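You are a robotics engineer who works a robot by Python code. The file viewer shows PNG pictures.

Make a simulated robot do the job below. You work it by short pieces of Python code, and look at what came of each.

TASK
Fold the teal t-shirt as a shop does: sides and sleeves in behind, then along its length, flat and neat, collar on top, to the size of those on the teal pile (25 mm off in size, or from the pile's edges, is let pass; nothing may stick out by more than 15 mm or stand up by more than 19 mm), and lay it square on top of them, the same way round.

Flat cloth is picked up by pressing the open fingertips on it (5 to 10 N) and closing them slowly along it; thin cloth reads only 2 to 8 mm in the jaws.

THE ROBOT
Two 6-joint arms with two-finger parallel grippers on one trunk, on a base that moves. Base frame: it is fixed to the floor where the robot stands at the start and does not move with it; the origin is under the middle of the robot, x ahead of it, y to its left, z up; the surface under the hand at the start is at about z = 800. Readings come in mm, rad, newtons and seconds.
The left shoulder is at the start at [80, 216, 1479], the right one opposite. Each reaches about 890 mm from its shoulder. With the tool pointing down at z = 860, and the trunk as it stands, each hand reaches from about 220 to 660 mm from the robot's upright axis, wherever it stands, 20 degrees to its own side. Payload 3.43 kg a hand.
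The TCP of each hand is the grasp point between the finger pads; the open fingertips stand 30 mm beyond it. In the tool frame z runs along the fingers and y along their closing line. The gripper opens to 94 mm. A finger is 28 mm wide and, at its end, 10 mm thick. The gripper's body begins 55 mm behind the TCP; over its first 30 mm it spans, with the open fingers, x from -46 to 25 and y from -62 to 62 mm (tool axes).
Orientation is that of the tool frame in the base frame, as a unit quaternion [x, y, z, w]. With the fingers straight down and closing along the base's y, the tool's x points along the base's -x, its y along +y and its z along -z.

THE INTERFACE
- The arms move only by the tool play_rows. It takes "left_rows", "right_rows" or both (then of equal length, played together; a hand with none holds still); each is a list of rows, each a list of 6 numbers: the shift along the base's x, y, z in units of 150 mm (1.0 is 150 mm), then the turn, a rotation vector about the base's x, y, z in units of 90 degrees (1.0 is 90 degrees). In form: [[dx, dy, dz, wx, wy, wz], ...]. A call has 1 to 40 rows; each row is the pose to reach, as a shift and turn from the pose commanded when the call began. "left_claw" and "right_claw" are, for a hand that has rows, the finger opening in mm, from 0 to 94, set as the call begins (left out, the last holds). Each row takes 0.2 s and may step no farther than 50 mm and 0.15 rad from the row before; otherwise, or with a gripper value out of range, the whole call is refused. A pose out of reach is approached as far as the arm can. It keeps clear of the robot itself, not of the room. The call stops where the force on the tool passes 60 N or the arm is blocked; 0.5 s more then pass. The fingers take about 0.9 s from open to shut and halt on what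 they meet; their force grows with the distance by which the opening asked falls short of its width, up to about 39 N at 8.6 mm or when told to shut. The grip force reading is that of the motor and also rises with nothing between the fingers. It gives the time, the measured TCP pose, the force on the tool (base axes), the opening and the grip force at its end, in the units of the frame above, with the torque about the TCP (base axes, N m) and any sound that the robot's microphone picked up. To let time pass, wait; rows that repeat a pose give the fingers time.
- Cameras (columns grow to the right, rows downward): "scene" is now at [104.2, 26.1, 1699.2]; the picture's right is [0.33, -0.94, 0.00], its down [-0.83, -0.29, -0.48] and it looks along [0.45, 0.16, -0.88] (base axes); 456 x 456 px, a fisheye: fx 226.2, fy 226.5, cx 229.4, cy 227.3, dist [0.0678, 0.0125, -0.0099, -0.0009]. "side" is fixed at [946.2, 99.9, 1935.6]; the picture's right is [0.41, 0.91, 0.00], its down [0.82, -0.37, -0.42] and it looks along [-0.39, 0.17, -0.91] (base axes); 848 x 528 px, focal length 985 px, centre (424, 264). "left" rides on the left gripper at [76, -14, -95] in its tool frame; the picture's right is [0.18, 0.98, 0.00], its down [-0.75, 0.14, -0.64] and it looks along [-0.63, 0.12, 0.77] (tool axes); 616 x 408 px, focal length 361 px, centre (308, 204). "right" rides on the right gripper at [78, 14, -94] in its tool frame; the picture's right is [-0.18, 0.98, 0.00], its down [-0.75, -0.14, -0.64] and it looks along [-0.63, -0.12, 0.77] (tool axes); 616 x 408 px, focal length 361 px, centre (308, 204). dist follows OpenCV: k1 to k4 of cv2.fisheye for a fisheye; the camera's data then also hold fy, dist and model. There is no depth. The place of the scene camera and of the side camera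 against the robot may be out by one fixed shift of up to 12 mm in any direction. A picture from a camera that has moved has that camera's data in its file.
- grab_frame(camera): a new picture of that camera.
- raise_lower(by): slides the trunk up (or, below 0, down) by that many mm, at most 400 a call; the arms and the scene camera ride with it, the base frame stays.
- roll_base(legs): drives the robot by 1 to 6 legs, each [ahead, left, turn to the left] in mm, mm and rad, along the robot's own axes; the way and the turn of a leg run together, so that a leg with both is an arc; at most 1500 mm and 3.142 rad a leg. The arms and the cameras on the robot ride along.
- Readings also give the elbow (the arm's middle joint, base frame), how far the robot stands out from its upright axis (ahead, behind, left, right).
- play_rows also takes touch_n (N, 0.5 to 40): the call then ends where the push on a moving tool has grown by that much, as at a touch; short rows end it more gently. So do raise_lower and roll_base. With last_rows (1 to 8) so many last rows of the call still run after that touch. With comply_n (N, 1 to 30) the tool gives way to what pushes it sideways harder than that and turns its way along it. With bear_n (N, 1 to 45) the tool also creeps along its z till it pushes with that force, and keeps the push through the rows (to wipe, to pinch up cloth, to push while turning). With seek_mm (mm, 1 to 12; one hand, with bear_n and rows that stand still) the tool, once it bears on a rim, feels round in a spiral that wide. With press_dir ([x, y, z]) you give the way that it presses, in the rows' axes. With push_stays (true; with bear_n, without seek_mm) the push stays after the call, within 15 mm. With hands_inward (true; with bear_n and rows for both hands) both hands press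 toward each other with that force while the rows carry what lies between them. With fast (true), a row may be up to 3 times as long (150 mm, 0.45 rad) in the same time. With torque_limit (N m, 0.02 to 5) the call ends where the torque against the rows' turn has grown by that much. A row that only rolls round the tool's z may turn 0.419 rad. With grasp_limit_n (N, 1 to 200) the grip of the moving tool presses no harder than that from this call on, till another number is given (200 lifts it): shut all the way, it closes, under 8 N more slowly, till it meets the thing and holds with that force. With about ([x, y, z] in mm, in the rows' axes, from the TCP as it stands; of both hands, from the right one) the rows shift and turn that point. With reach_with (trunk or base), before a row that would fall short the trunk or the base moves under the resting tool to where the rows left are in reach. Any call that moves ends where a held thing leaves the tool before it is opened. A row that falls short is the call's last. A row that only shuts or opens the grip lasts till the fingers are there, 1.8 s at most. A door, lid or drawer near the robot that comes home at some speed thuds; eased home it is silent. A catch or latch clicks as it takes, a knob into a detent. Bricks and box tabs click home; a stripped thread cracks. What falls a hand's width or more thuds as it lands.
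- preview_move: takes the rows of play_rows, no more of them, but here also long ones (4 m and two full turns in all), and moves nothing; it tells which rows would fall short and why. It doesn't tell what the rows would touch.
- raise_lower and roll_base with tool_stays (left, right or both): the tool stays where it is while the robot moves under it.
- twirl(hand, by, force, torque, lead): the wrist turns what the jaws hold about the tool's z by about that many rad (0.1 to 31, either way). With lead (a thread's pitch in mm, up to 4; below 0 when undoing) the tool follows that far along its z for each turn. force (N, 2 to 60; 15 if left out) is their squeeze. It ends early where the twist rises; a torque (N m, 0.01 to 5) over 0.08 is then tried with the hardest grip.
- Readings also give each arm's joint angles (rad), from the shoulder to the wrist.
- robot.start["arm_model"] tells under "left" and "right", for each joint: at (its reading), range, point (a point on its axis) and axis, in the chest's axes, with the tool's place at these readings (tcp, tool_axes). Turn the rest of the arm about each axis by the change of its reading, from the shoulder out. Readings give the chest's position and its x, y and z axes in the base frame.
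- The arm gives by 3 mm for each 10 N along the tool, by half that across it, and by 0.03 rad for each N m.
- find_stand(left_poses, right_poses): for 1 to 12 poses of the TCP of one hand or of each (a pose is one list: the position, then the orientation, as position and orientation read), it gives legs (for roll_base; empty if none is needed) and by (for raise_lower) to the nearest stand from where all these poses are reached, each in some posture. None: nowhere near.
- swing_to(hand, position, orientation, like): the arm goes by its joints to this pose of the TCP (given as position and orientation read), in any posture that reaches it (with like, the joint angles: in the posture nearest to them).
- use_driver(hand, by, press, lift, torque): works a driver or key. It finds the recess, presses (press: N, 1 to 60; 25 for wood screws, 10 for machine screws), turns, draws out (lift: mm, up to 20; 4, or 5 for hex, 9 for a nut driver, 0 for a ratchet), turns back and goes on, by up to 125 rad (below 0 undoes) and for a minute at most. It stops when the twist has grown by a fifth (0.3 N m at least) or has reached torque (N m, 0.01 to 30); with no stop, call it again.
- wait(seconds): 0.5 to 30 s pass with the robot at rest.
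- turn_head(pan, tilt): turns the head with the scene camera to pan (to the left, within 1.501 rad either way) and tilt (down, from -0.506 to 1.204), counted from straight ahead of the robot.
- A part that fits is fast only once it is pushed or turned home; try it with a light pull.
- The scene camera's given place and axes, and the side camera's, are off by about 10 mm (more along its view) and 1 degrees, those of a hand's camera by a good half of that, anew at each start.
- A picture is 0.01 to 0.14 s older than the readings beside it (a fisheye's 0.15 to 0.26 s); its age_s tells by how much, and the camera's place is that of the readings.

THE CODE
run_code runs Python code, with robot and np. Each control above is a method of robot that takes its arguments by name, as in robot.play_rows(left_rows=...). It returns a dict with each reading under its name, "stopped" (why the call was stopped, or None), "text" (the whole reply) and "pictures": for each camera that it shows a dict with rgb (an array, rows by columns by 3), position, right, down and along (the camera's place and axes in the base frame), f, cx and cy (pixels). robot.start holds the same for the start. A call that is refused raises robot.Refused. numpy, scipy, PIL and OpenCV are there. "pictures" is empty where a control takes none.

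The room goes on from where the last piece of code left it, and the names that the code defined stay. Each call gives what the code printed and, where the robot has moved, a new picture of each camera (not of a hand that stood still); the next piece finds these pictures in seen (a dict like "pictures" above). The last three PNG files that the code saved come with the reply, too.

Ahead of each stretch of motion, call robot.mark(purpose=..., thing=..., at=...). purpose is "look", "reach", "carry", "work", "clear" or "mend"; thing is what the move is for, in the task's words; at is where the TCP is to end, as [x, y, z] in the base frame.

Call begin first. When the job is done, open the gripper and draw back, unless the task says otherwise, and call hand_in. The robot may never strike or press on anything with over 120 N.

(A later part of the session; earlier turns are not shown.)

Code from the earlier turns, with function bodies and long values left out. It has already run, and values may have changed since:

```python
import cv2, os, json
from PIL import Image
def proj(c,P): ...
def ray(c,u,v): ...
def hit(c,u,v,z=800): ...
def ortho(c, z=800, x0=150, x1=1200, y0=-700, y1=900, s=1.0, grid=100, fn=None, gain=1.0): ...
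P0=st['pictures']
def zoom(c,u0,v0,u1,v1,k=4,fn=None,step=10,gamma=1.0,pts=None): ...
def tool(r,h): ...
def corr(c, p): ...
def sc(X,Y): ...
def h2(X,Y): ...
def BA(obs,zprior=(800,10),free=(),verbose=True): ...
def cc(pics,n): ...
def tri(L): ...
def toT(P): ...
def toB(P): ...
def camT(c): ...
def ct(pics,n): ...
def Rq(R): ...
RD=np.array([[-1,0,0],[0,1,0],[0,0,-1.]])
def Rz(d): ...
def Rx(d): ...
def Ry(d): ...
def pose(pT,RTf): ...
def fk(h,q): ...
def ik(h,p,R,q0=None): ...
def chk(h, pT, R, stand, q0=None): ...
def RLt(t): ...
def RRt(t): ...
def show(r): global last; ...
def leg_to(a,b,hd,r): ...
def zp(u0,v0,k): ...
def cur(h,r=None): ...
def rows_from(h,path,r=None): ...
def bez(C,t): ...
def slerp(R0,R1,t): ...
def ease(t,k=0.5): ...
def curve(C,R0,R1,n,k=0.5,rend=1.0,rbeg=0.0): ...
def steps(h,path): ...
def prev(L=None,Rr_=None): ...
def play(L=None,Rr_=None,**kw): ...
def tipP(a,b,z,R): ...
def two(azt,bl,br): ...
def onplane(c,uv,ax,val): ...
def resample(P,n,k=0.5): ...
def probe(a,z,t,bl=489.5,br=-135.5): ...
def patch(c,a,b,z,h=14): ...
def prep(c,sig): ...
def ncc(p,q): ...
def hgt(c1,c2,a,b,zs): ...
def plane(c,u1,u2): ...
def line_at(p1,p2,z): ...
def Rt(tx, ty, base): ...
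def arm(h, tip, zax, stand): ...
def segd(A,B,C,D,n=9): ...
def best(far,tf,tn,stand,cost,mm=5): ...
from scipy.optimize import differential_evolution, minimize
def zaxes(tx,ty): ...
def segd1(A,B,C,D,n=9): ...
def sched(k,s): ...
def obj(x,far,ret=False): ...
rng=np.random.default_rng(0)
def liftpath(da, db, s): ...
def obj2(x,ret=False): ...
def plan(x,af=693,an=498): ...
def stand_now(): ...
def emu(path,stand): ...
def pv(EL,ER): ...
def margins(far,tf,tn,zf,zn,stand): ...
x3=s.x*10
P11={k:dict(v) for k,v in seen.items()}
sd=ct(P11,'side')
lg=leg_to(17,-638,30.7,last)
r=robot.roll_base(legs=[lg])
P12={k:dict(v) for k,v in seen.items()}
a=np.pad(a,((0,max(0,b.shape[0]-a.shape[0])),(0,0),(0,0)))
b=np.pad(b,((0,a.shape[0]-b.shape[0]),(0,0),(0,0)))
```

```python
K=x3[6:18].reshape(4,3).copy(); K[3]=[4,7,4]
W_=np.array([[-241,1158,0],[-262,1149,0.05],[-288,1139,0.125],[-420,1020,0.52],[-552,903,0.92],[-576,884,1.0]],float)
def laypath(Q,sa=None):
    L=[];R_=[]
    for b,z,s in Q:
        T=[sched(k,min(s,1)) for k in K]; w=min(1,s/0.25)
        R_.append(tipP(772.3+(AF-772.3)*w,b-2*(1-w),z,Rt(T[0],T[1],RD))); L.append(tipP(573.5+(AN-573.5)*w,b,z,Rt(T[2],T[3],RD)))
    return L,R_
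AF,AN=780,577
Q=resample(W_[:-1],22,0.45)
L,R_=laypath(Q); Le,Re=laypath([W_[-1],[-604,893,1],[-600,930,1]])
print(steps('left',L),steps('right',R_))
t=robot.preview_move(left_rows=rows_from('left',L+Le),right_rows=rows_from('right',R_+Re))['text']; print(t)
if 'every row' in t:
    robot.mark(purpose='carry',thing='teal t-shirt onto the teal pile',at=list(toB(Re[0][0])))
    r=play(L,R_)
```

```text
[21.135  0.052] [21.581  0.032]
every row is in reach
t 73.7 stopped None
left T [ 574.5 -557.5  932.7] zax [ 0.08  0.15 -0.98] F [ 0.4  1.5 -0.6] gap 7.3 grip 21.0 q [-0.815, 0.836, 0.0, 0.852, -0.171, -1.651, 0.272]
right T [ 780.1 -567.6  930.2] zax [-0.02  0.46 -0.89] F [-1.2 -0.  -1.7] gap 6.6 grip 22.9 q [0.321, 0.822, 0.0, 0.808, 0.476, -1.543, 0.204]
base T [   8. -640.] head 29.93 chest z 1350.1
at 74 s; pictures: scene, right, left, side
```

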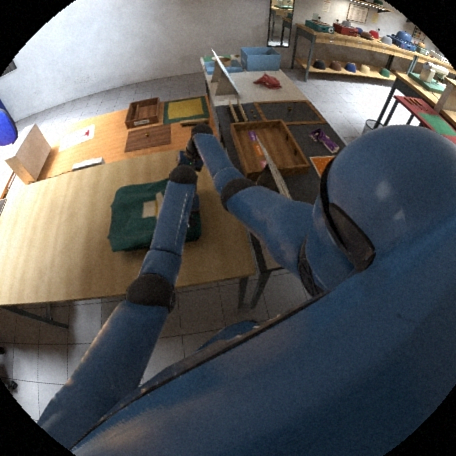

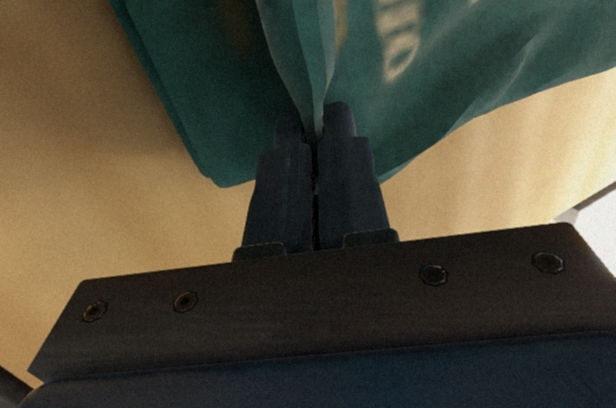

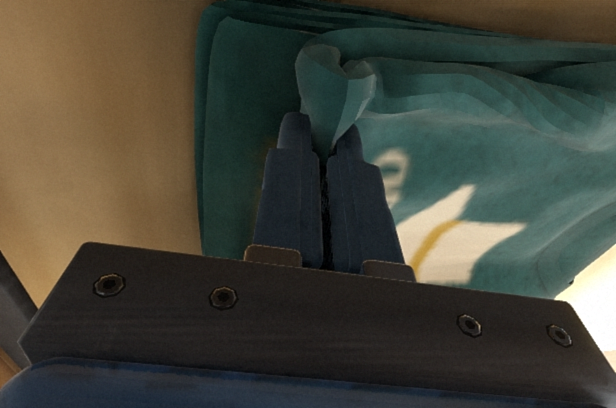

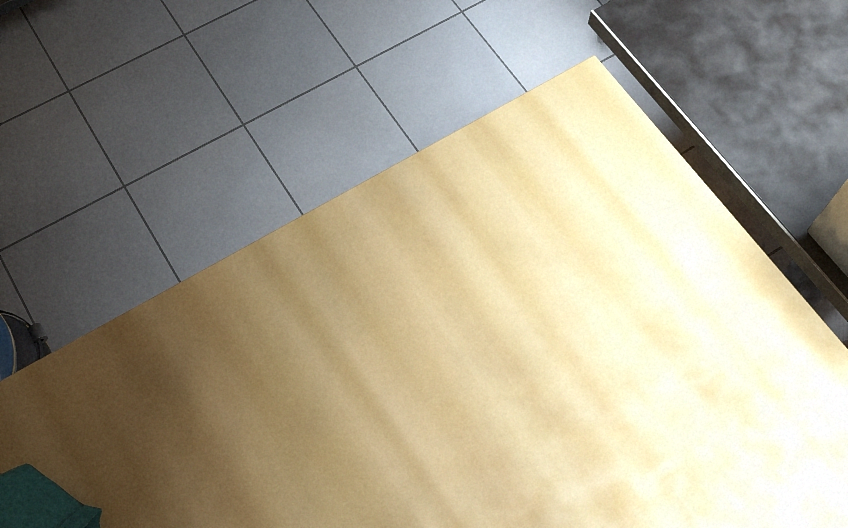

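```python
P13={k:dict(v) for k,v in seen.items()}
a=zoom(P13['left'],150,0,616,330,3,'z1.png',gamma=0.5,step=20)
b=zoom(P13['right'],80,0,616,250,3,'z2.png',gamma=0.5,step=20)
a=ortho(ct(P13,'scene'),z=868,x0=450,x1=900,y0=-680,y1=-150,s=1.6,grid=50,gain=2.2)
b=ortho(ct(P13,'side'),z=868,x0=450,x1=900,y0=-400,y1=-150,s=1.6,grid=50,gain=2.2)
c=ortho(ct(P0,'side'),z=852,x0=450,x1=900,y0=-400,y1=-150,s=1.6,grid=50,gain=2.2)
Image.fromarray(np.hstack([a,b,c])).save('z3.png')
l=ct(P13,'left'); rr=ct(P13,'right')
for z in (845,855):
    print(z,'near corner',hit(l,222,18,z).round(),'fold edge',hit(l,205,130,z).round(),hit(l,205,240,z).round(),'far corner',hit(rr,220,186,z).round(),'fold edge',hit(rr,160,70,z).round())
```

```text
845 near corner [ 553. -591.  845.] fold edge [ 613. -599.  845.] [ 709. -600.  845.] far corner [ 818. -592.  845.] fold edge [ 751. -597.  845.]
855 near corner [ 549. -591.  855.] fold edge [ 606. -599.  855.] [ 697. -599.  855.] far corner [ 812. -593.  855.] fold edge [ 748. -598.  855.]
at 74 s; pictures: z1.png, z2.png, z3.png
```

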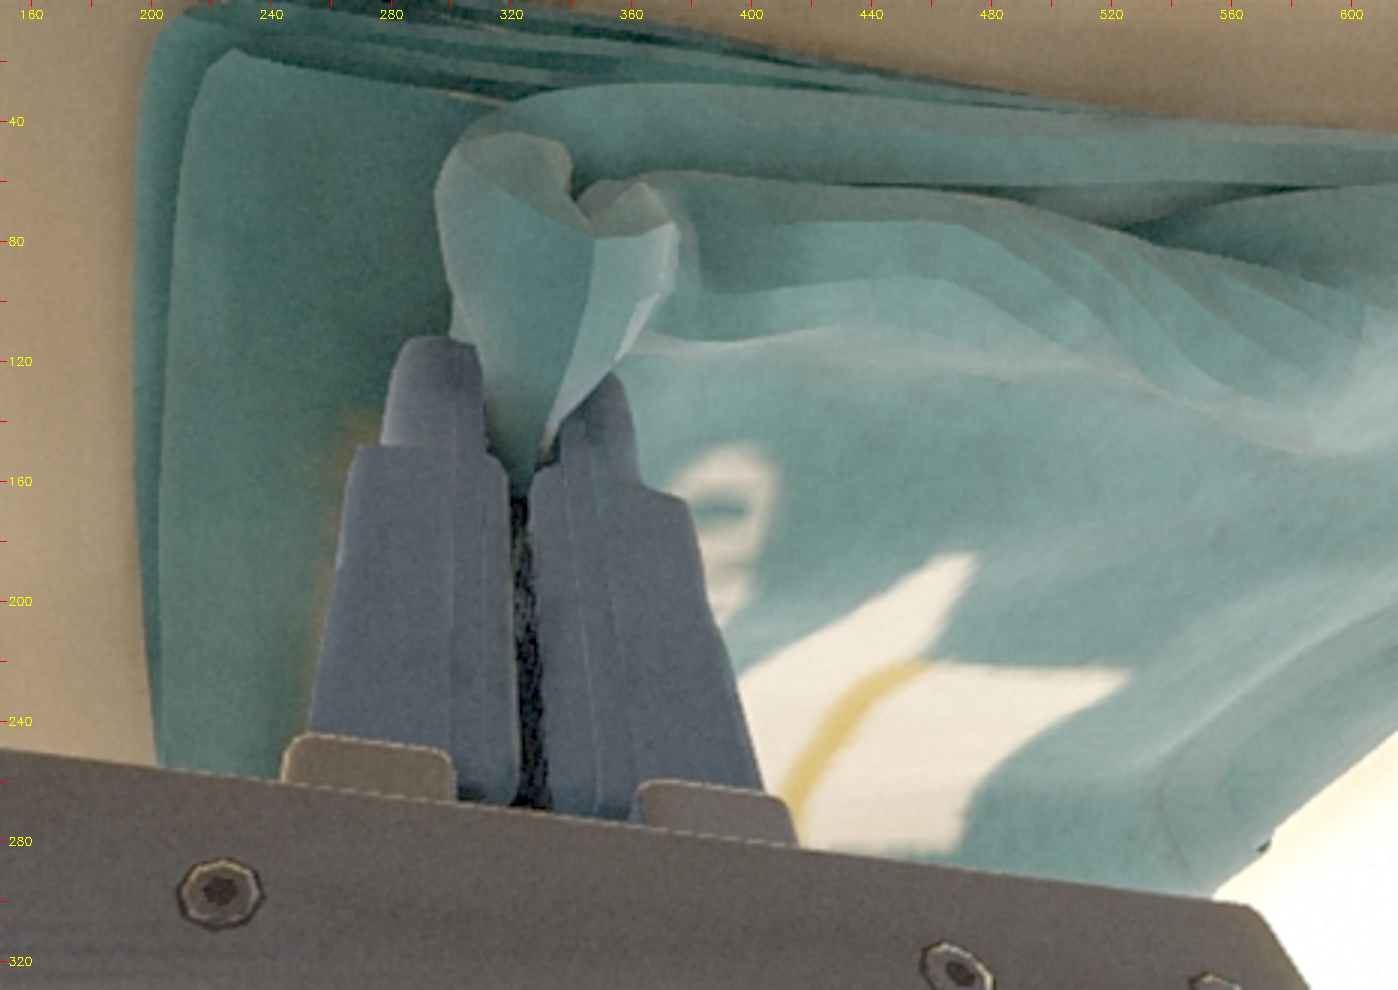

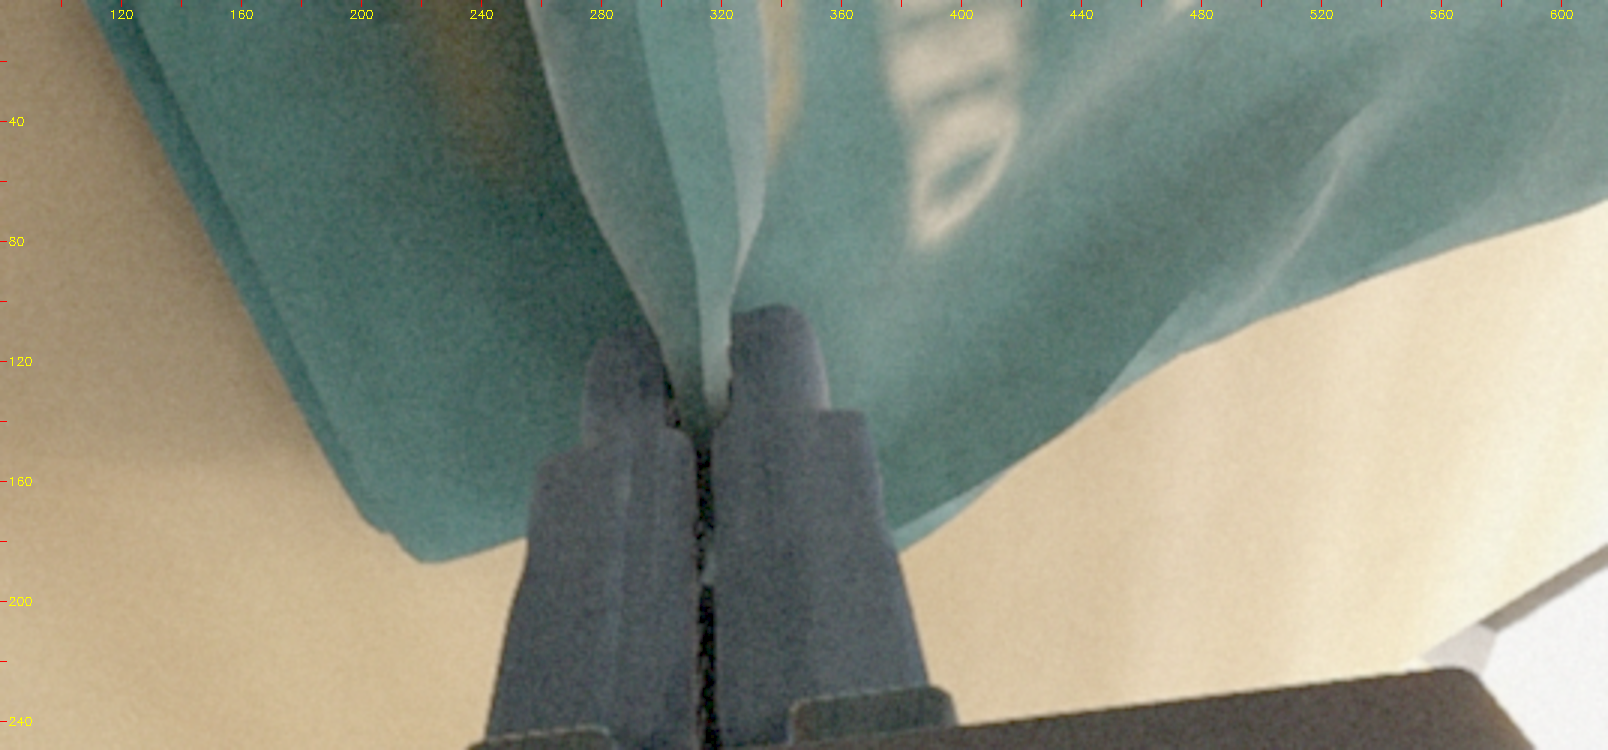

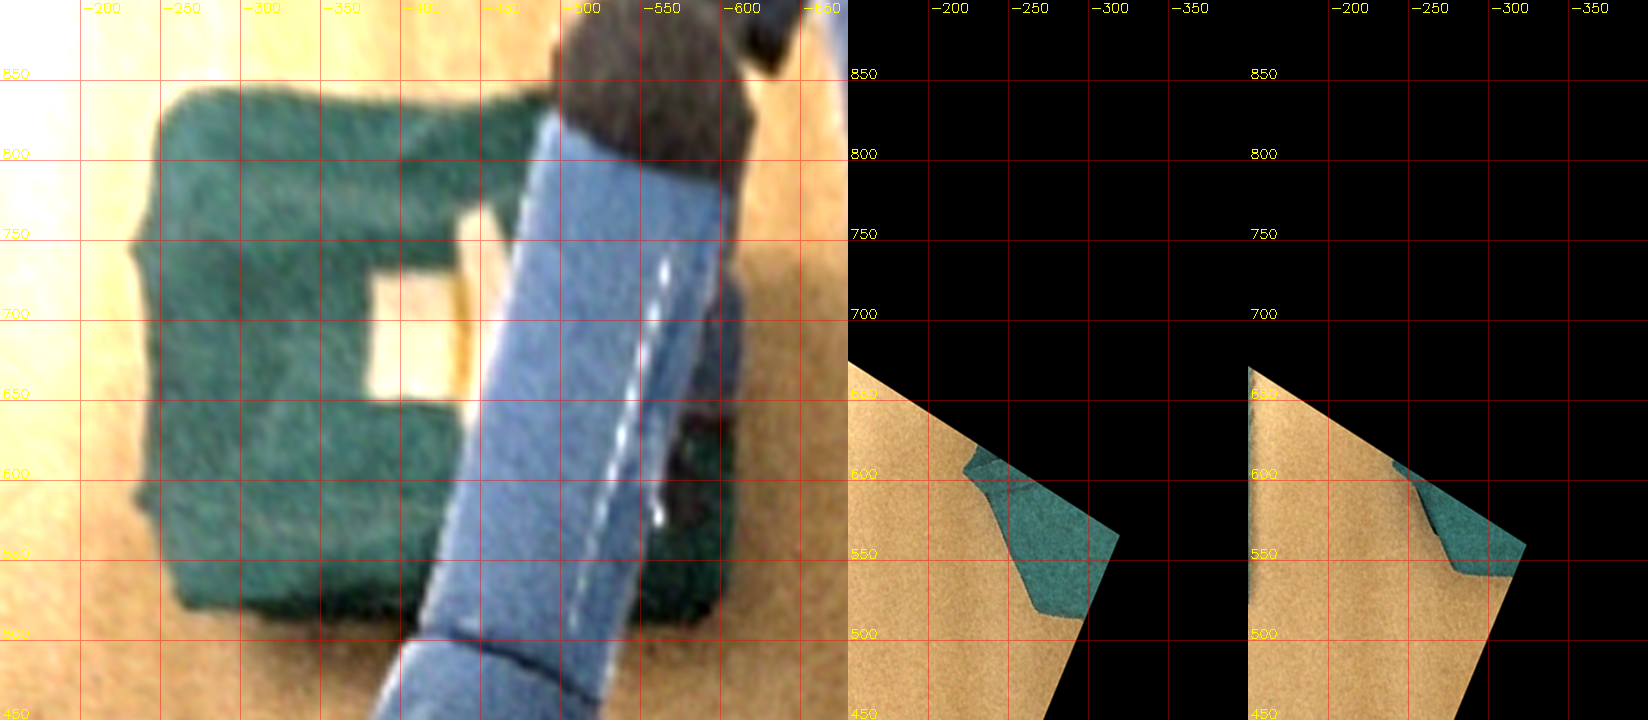

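```python
s=ct(P13,'scene'); sd=ct(P13,'side')
zoom(P13['scene'],95,165,215,270,10,'z1.png',gamma=0.55)
a=ortho(rr,z=868,x0=650,x1=900,y0=-650,y1=-200,s=2.5,grid=50,gain=2.0); b=ortho(l,z=868,x0=480,x1=880,y0=-650,y1=-200,s=2.5,grid=50,gain=2.0,fn='z3.png')
Image.fromarray(a).save('z2.png')
# far edge: right-camera rays against the scene camera's silhouette
def scene_edge(c,bs,z,a0,a1):
    out=[]
    for b in bs:
        A=np.arange(a0,a1,0.5); uv=proj(c,np.c_[A,0*A+b,0*A+z]).astype(np.float32)
        v=cv2.remap(c['rgb'][...,0].astype(np.float32),uv[None,:,0],uv[None,:,1],cv2.INTER_LINEAR)[0]
        g=np.abs(np.gradient(cv2.GaussianBlur(v[None],(0,0),3)[0])); out.append(A[g.argmax()])
    return np.array(out)
for uv in [(440,138),(472,118),(540,91),(612,67)]:
    for z in (858,868,878,888):
        p=hit(rr,*uv,z); print(uv,p.round(),scene_edge(s,[p[1]],z,780,900),end=' | ')
    print()
```

```text
(440, 138) [ 844. -443.  858.] [848.5] | (440, 138) [ 836. -453.  868.] [837.] | (440, 138) [ 828. -463.  878.] [831.] | (440, 138) [ 819. -473.  888.] [818.5] | 
(472, 118) [ 840. -414.  858.] [845.5] | (472, 118) [ 832. -426.  868.] [837.] | (472, 118) [ 824. -438.  878.] [825.] | (472, 118) [ 816. -449.  888.] [817.5] | 
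(540, 91) [ 844. -346.  858.] [854.] | (540, 91) [ 835. -361.  868.] [841.] | (540, 91) [ 827. -377.  878.] [828.] | (540, 91) [ 819. -393.  888.] [815.5] | 
(612, 67) [ 853. -257.  858.] [851.5] | (612, 67) [ 844. -278.  868.] [849.5] | (612, 67) [ 836. -299.  878.] [835.5] | (612, 67) [ 827. -320.  888.] [827.] |
at 74 s; pictures: z1.png, z3.png, z2.png
```

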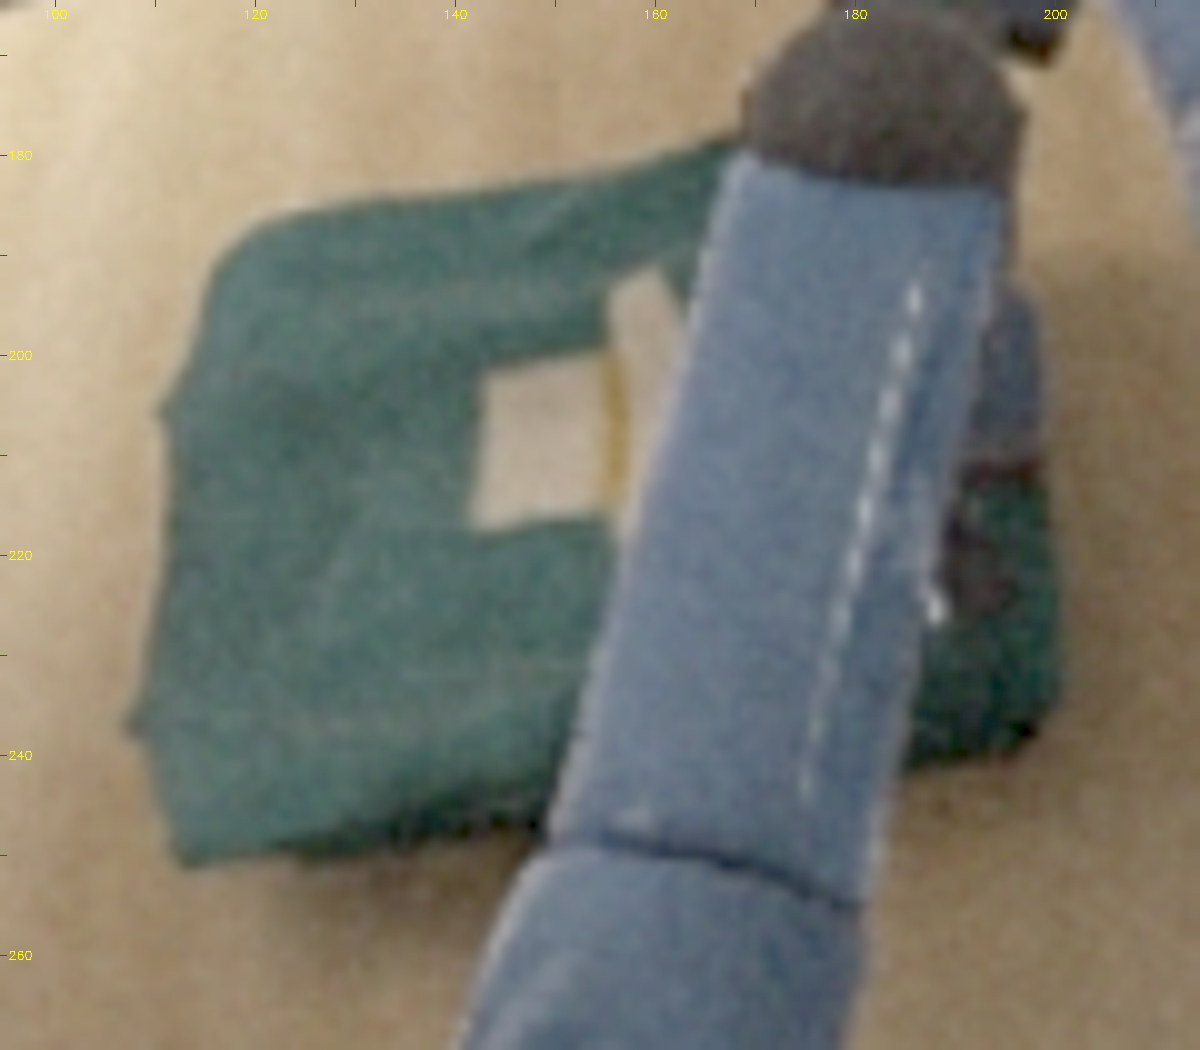

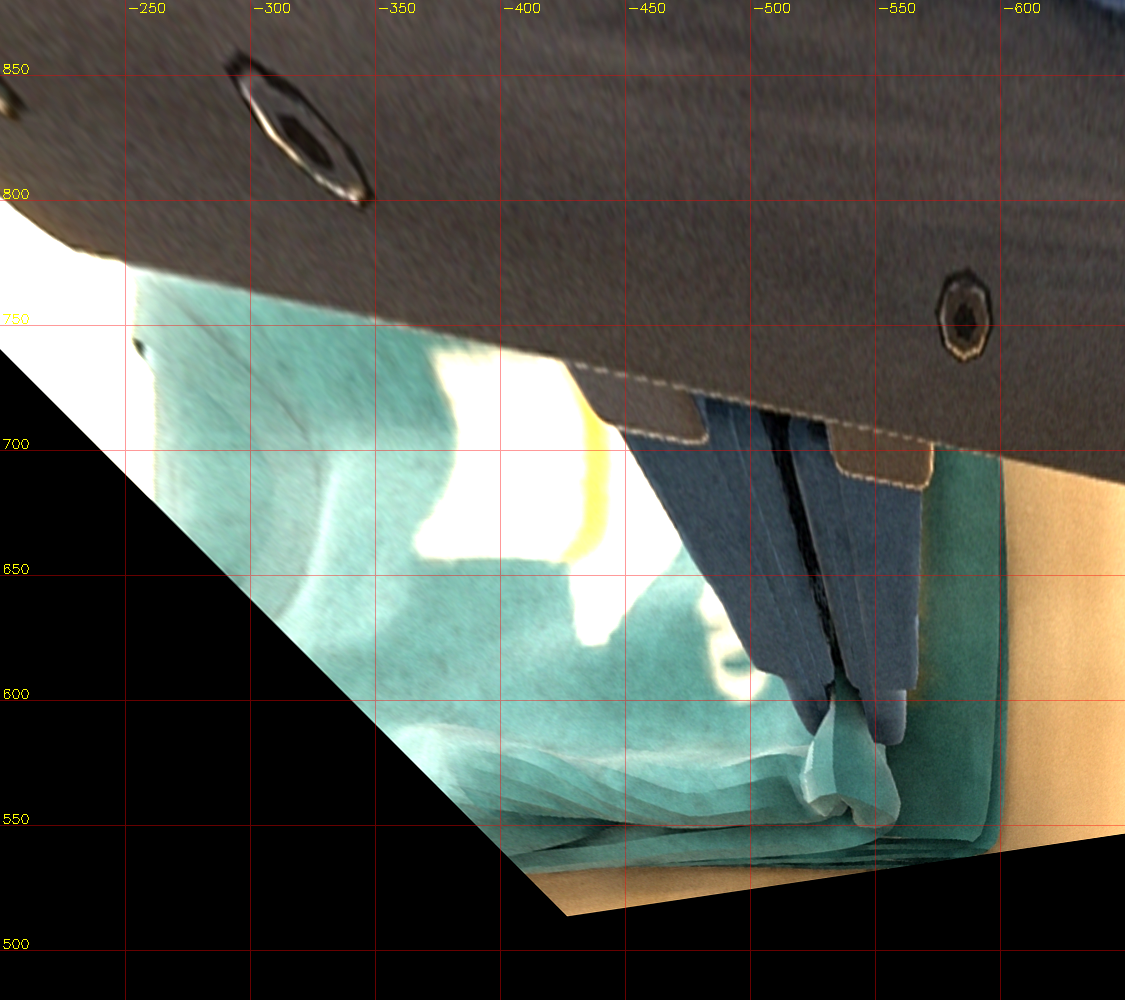

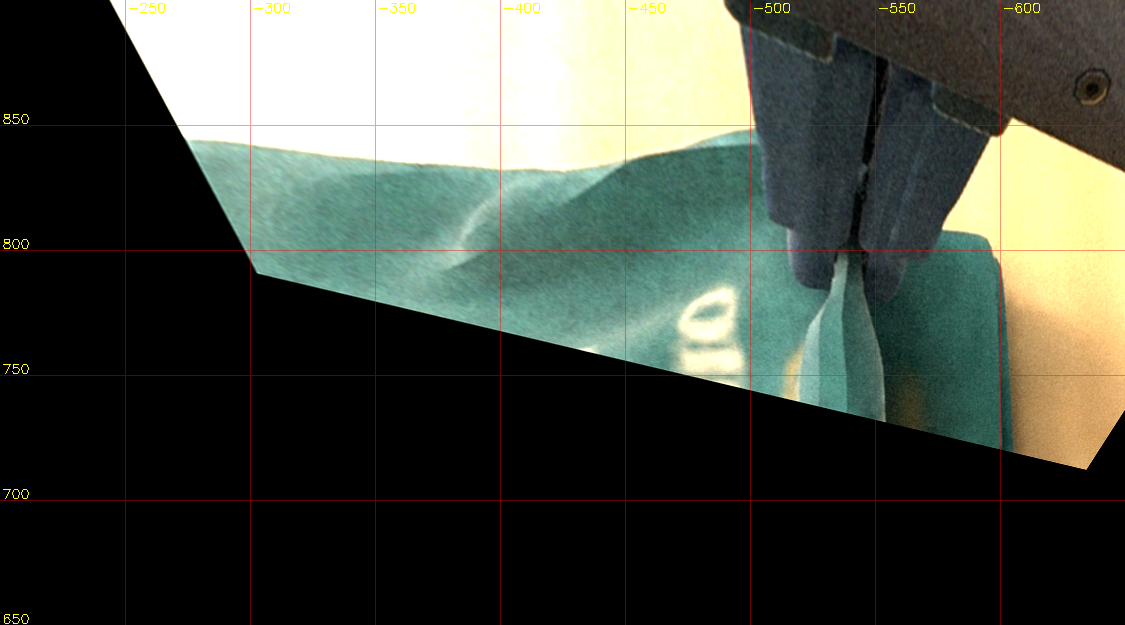

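```python
sd=ct(P12,'side'); s=ct(P12,'scene'); l=ct(P12,'left')
f=zp(0,360,6); g=lambda X,Y: zp(50,150,7)(X-800,Y)
print('near shoulder corner',tri([(sd,f(705,425)),(s,g(1098,714))]))
print('near edge top',tri([(sd,f(0,148)),(s,g(880,400))]))
for b in (-215,-200,-185): print(b,'edge',[onplane(sd,f(*xy),1,b).round() for xy in [(0,148),(300,262),(690,410),(875,828),(240,565),(15,380)]])
print('peakF (left cam)',[onplane(l,zp(0,60,5)(113,757),2,z).round() for z in (815,830,845)])
# P11: hanging at the table, far edges seen by the side camera
sd=ct(P11,'side'); f=zp(520,10,3)
for nm,xy in [('hem far',(495,1135)),('collar far',(690,1040)),('collar far mid',(755,890)),('fold far',(822,730)),('hem near',(78,585))]:
    print(nm,[onplane(sd,f(*xy),2,z).round() for z in ((835,855) if 'fold' not in nm and 'mid' not in nm else (1000,1150))])
```

```text
near shoulder corner (array([ 535.918, -170.902,  864.29 ]), [array([ 0.1, -0.2]), array([ 0., -0.])])
near edge top (array([ 549.753, -205.342, 1125.935]), [array([-0.3,  0.6]), array([-0.1,  0.1])])
-215 edge [array([ 525., -215., 1077.]), array([ 483., -215.,  899.]), array([ 396., -215.,  523.]), array([ 527., -215.,  574.]), array([ 593., -215., 1054.]), array([ 585., -215., 1132.])]
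-200 edge [array([ 561., -200., 1150.]), array([ 524., -200.,  987.]), array([ 444., -200.,  642.]), array([ 564., -200.,  689.]), array([ 624., -200., 1128.]), array([ 616., -200., 1199.])]
-185 edge [array([ 598., -185., 1222.]), array([ 564., -185., 1074.]), array([ 491., -185.,  762.]), array([ 600., -185.,  804.]), array([ 655., -185., 1202.]), array([ 648., -185., 1267.])]
peakF (left cam) [array([ 843., -253.,  815.]), array([ 830., -257.,  830.]), array([ 816., -261.,  845.])]
hem far [array([832., 397., 835.]), array([834., 389., 855.])]
collar far [array([843., 485., 835.]), array([845., 475., 855.])]
collar far mid [array([ 830.,  459., 1000.]), array([ 851.,  379., 1150.])]
fold far [array([ 797.,  518., 1000.]), array([ 823.,  428., 1150.])]
hem near [array([551., 401., 835.]), array([559., 393., 855.])]
at 74 s; pictures: none, as the robot has not moved
```

```python
LAY3=np.array([[-241,1165],[-288,1139],[-335,1097],[-385,1052],[-435,1007],[-485,962],[-552,903],[-577,884],[-604,893],[-600,930]],float)
SS3=np.array([0,.125,.27,.42,.57,.72,.92,1,1,1])
def twist(s,t0,t1=3): return t0+(t1-t0)*np.clip((s-0.45)/0.55,0,1)
def obj3(x,t0,ret=False):
    stand=x[:4]; Kx=x[4:10].reshape(2,3); T=[sched(k,SS3) for k in Kx]; tw=twist(SS3,t0)
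    m=margins('right',np.c_[0*SS3+776,LAY3],np.c_[0*SS3+581,LAY3],zaxes(T[0],-tw),zaxes(T[1],tw),stand)
    pen=sum((np.clip(8-k,0,None)**2).sum() for k in m)*0.02+max(0,385-np.hypot(400-stand[0],-745-stand[1]))**2*0.02
    c=0.1*(((T[0][-1]-20)/10)**2+((T[1][-1]-15)/10)**2)+0.02*(((T[0]-T[1])/10)**2).mean()+0.02*(np.diff(Kx,axis=1)**2).sum()/100
    c+=0.2*(((stand[0]-8)/100)**2+((stand[1]+640)/100)**2+((stand[2]-1350)/100)**2+((stand[3]-30)/15)**2)
    if ret: return np.round(T),*[k.round() for k in m],pen
    return c+pen
B3=[(-50,170),(-750,-400),(1250,1505),(0,70)]+[(-20,75)]*6
SOL={}
for t0 in (10,14,18):
    R3=[]
    for i in range(6):
        x0=np.clip(np.r_[40,-640,1350,35,60,42,25,58,42,5]+rng.normal(size=10)*np.r_[30,40,50,10,[8]*6]*(i>0),*np.array(B3).T)
        s_=minimize(lambda y:obj3(y*10,t0),x0/10,bounds=np.array(B3)/10,method='L-BFGS-B',options=dict(maxiter=200)); R3.append((s_.fun,s_.x*10))
    R3.sort(key=lambda t:t[0]); SOL[t0]=R3[0][1]; print(t0,round(R3[0][0],2),R3[0][1].round()); print(*obj3(R3[0][1],t0,True),sep='\n')
```

```text
10 1.03 [  43. -604. 1334.   34.   63.   46.   24.   65.   48.    1.]
[[63. 59. 54. 48. 42. 36. 28. 24. 24. 24.]
 [65. 60. 54. 45. 36. 25.  8.  1.  1.  1.]]
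[ 8. 22. 32. 38. 35. 31. 35. 38. 28. 11.]
[40. 25. 14.  8.  7. 18. 20. 13.  7. 19.]
[29. 23. 18. 13.  9.  8. 12. 18.  8. 10.]
0.04307366241754058
14 1.03 [  53. -580. 1342.   34.   60.   42.   26.   60.   45.    0.]
[[60. 55. 50. 45. 40. 35. 29. 26. 26. 26.]
 [60. 56. 50. 42. 33. 23.  7.  0.  0.  0.]]
[ 8. 21. 30. 25. 20. 20. 30. 35. 25.  8.]
[32. 20. 11.  8.  8. 18. 24. 14.  7. 20.]
[42. 36. 27. 20. 14.  8. 13. 18.  8. 10.]
0.026470207974620477
18 1.06 [  64. -557. 1350.   33.   59.   43.   30.   56.   38.    0.]
[[59. 55. 50. 46. 42. 37. 32. 30. 30. 30.]
 [56. 51. 45. 38. 29. 20.  6.  0.  0.  0.]]
[ 8. 20. 24. 13. 10. 14. 28. 34. 25.  8.]
[26. 14.  8.  8.  8. 19. 29. 15.  8. 21.]
[59. 54. 45. 34. 23. 17. 14. 19.  8.  9.]
0.015227414119213255
at 74 s; pictures: none, as the robot has not moved
```

```python
robot.mark(purpose='mend',thing='teal t-shirt, side folds opened at the shoulders',at=list(toB([776,-262,1183])))
lg=leg_to(57,-573,34,last); print(lg)
r=robot.roll_base(legs=[lg],tool_stays='both'); show(r)
Kx=np.array([[60,42,27],[59,43,1.]])
def lay2(Q,t0,af=776,an=580.5):
    L=[];R_=[]
    for b,z,s in Q:
        tw=twist(s,t0)
        R_.append(tipP(af,b,z,Rt(sched(Kx[0],s),-tw,RD))); L.append(tipP(an,b,z,Rt(sched(Kx[1],s),tw,RD)))
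    return L,R_
up=np.array([[-552,903,0.92],[-420,1022,0.52],[-288,1142,0.125],[-236,1174,0]],float)
Q=resample(up,20,0.6)
L,R_=lay2(Q,15)
print(steps('left',L),steps('right',R_))
t=robot.preview_move(left_rows=rows_from('left',L),right_rows=rows_from('right',R_))['text']; print(t)
if 'every row' in t and r['stopped'] is None:
    r=play(L,R_)
```

```text
[77.07768248259273, 30.943476578214515, 0.0710382858376184]
t 75.7 stopped None
left T [ 573.4 -558.3  933.2] zax [ 0.08  0.16 -0.98] F [ 1.4  1.1 -0.1] gap 7.3 grip 21.8 q [-0.949, 0.805, 0.0, 0.911, -0.175, -1.696, 0.347]
right T [ 778.8 -567.6  930.6] zax [-0.01  0.46 -0.89] F [-0.8  0.2 -0.5] gap 6.5 grip 21.8 q [0.452, 0.62, 0.0, 1.18, 0.482, -1.731, 0.209]
base T [  44.4 -583.4] head 32.79 chest z 1350.1
[25.42   0.068] [26.06   0.093]
every row is in reach
t 80.8 stopped None
left T [ 573.4 -260.  1188.5] zax [ 0.26  0.82 -0.5 ] F [-0.8  0.9 -2.5] gap 7.2 grip 20.9 q [-0.693, 0.733, 0.0, 1.576, -1.059, -1.791, -0.572]
right T [ 784.2 -261.2 1188.3] zax [-0.26  0.84 -0.49] F [-1.  -0.8 -3.8] gap 6.5 grip 21.8 q [0.122, 1.276, 0.0, 0.436, 1.047, -1.508, 0.34]
base T [  44.7 -583.3] head 32.79 chest z 1350.1
at 81 s; pictures: scene, right, left, side
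```

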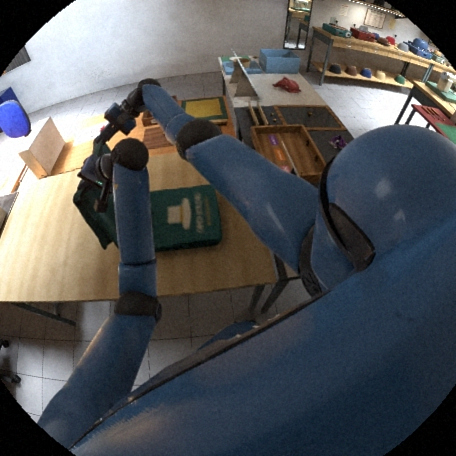

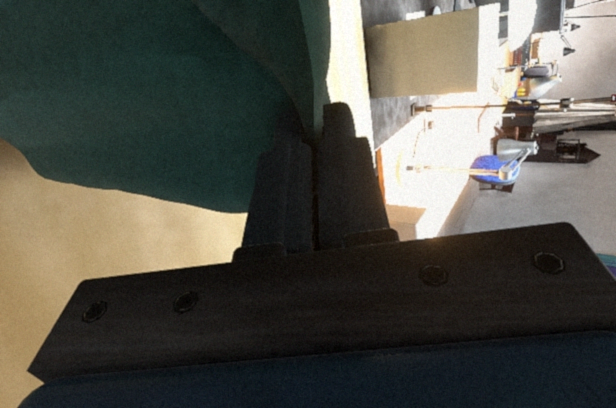

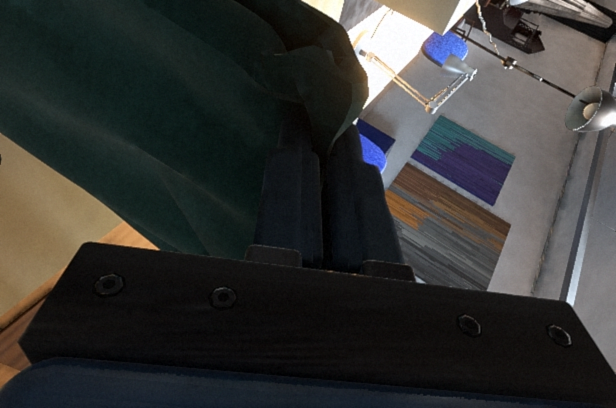

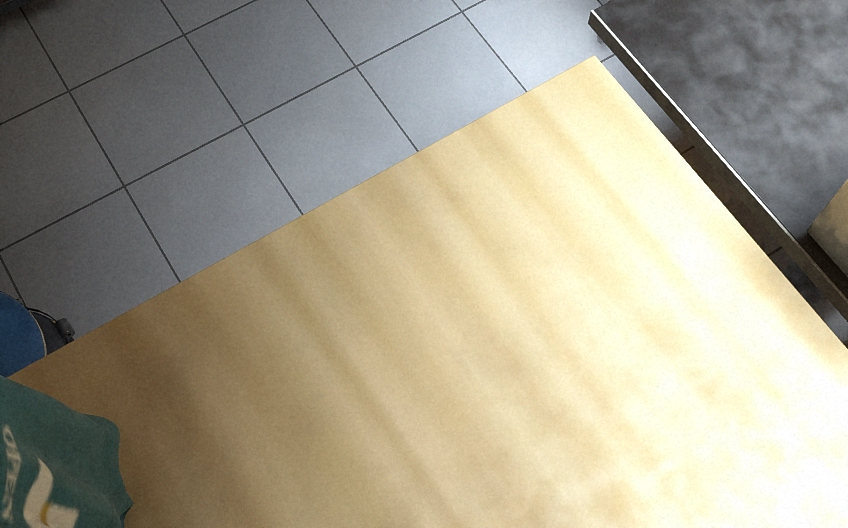

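```python
P14={k:dict(v) for k,v in seen.items()}
a=zoom(P12['side'],0,360,180,528,4,gamma=0.6); b=zoom(P14['side'],0,360,180,528,4,gamma=0.6)
Image.fromarray(np.hstack([a,b])).save('z1.png')
a=zoom(P12['scene'],50,130,140,270,8,gamma=0.45); b=zoom(P14['scene'],60,130,150,270,8,gamma=0.45)
Image.fromarray(np.hstack([a,b])).save('z2.png')
a=zoom(P14['left'],0,0,400,270,2,gamma=0.4,step=20); b=zoom(P14['right'],0,0,400,270,2,gamma=0.4,step=20)
Image.fromarray(np.hstack([a,b])).save('z3.png')
```

```text
at 81 s; pictures: z1.png, z2.png, z3.png
```

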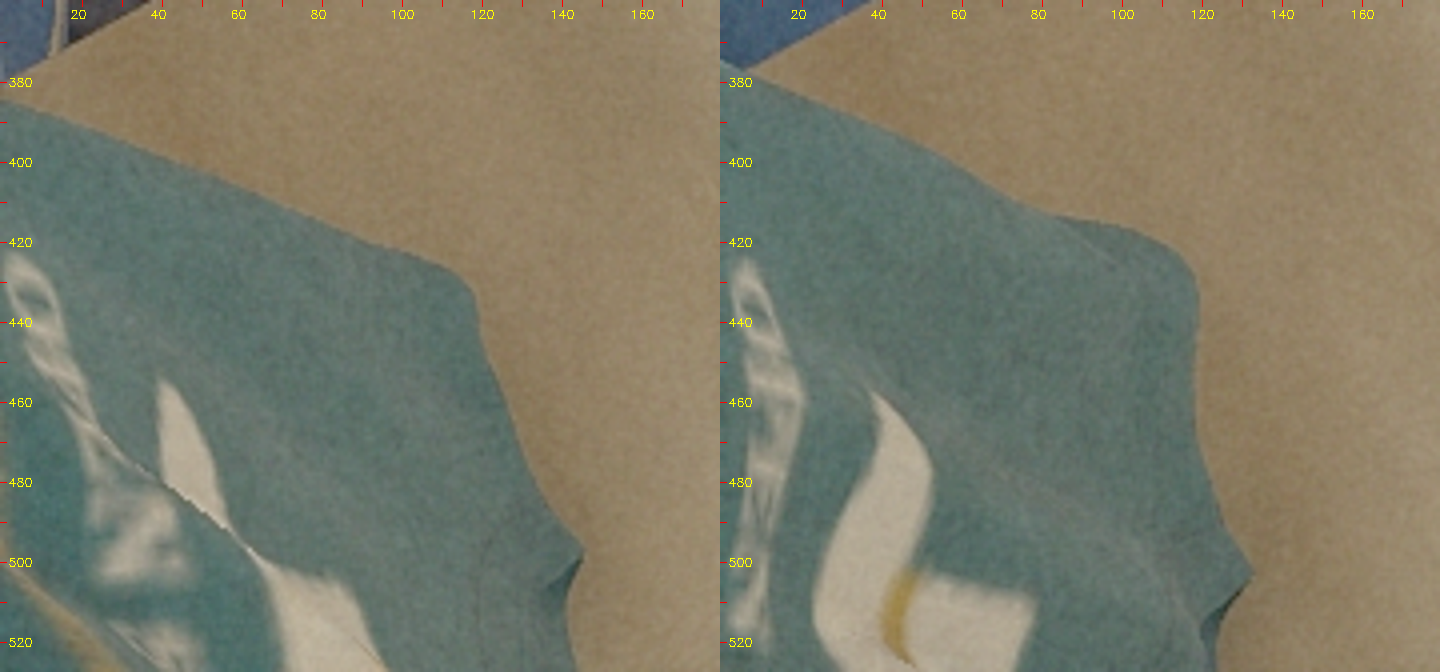

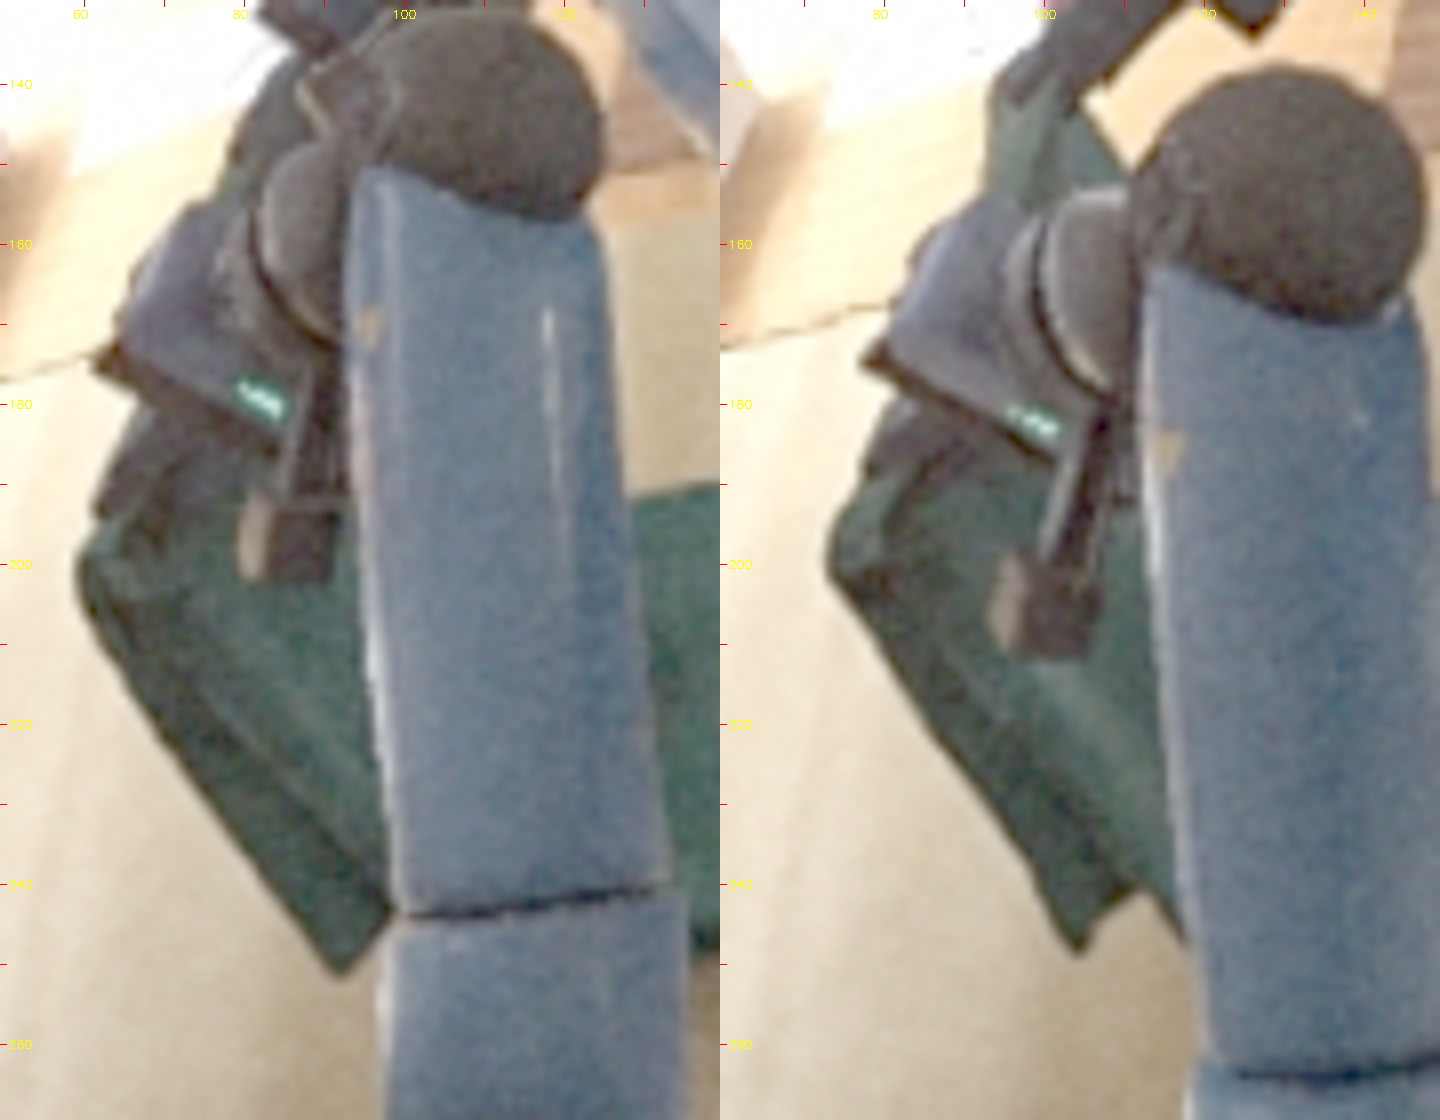

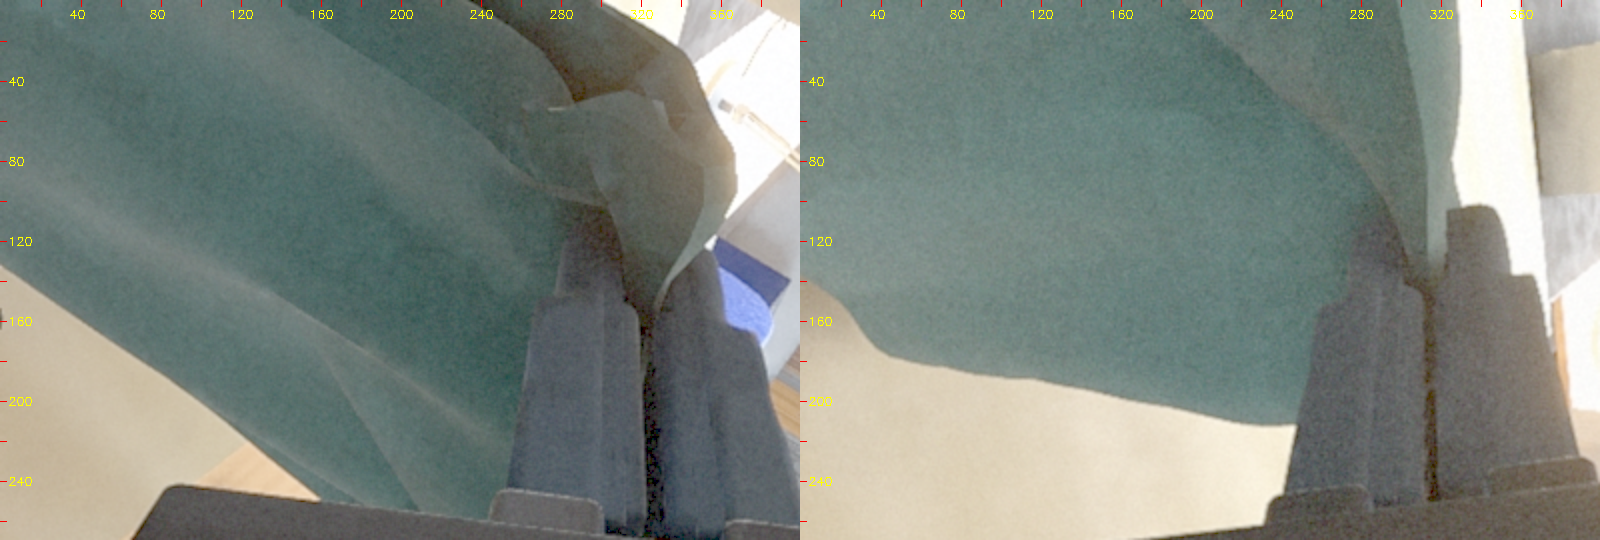

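```python
dn=np.array([[-236,1174,0],[-262,1152,0.06],[-288,1137,0.125],[-420,1018,0.52],[-552,901,0.92],[-572,884,1.0]],float)
Q=resample(dn,24,0.45)
L,R_=lay2(Q,15)
print(steps('left',L),steps('right',R_))
t=robot.preview_move(left_rows=rows_from('left',L),right_rows=rows_from('right',R_))['text']; print(t)
if 'every row' in t:
    robot.mark(purpose='mend',thing='teal t-shirt onto the teal pile',at=list(toB(R_[-1][0])))
    r=play(L,R_)
```

```text
[21.241  0.059] [21.818  0.035]
every row is in reach
t 87.4 stopped None
left T [ 578.5 -572.3  915.1] zax [ 0.05  0.02 -1.  ] F [0.5 1.  0.8] gap 7.0 grip 20.5 q [-0.923, 0.829, 0.0, 0.819, -0.033, -1.606, 0.351]
right T [ 777.4 -585.4  911. ] zax [-0.05  0.45 -0.89] F [-0.2  0.5 -0.9] gap 6.5 grip 21.8 q [0.483, 0.63, 0.0, 1.103, 0.478, -1.726, 0.159]
base T [  44.7 -583.2] head 32.79 chest z 1350.1
at 87 s; pictures: scene, right, left, side
```

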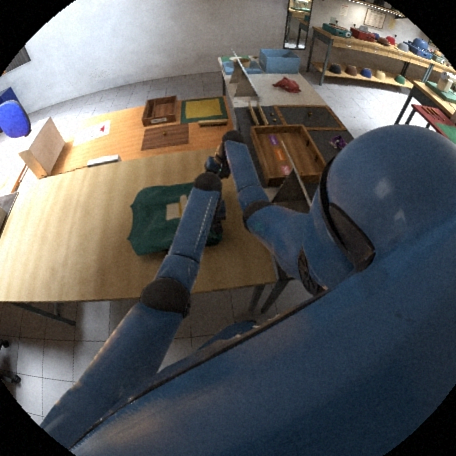

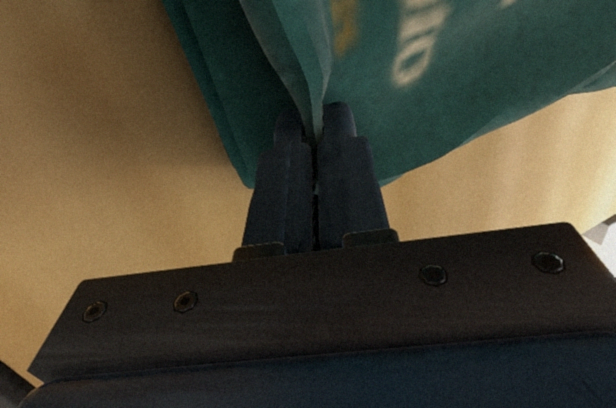

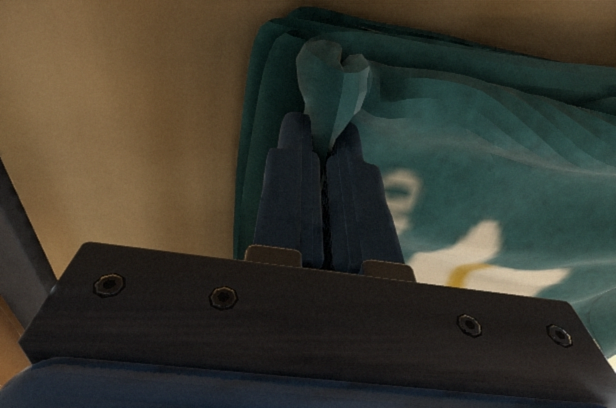

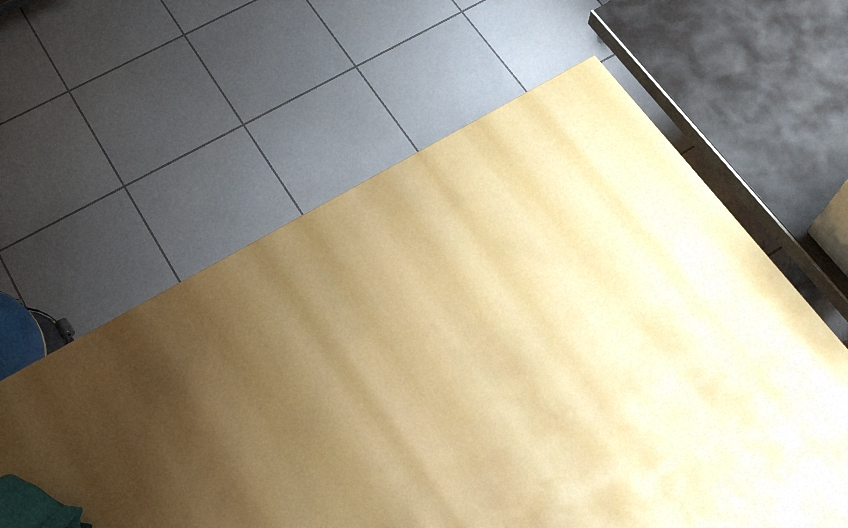

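```python
P15={k:dict(v) for k,v in seen.items()}
a=ortho(ct(P15,'scene'),z=868,x0=450,x1=900,y0=-680,y1=-150,s=1.6,grid=50,gain=2.2)
b=ortho(ct(P15,'side'),z=868,x0=450,x1=900,y0=-400,y1=-150,s=1.6,grid=50,gain=2.2)
Image.fromarray(np.hstack([a,b])).save('z3.png')
a=zoom(P15['left'],150,0,616,330,3,'z1.png',gamma=0.5,step=20)
b=zoom(P15['right'],80,0,616,250,3,'z2.png',gamma=0.5,step=20)
```

```text
at 87 s; pictures: z3.png, z1.png, z2.png
```

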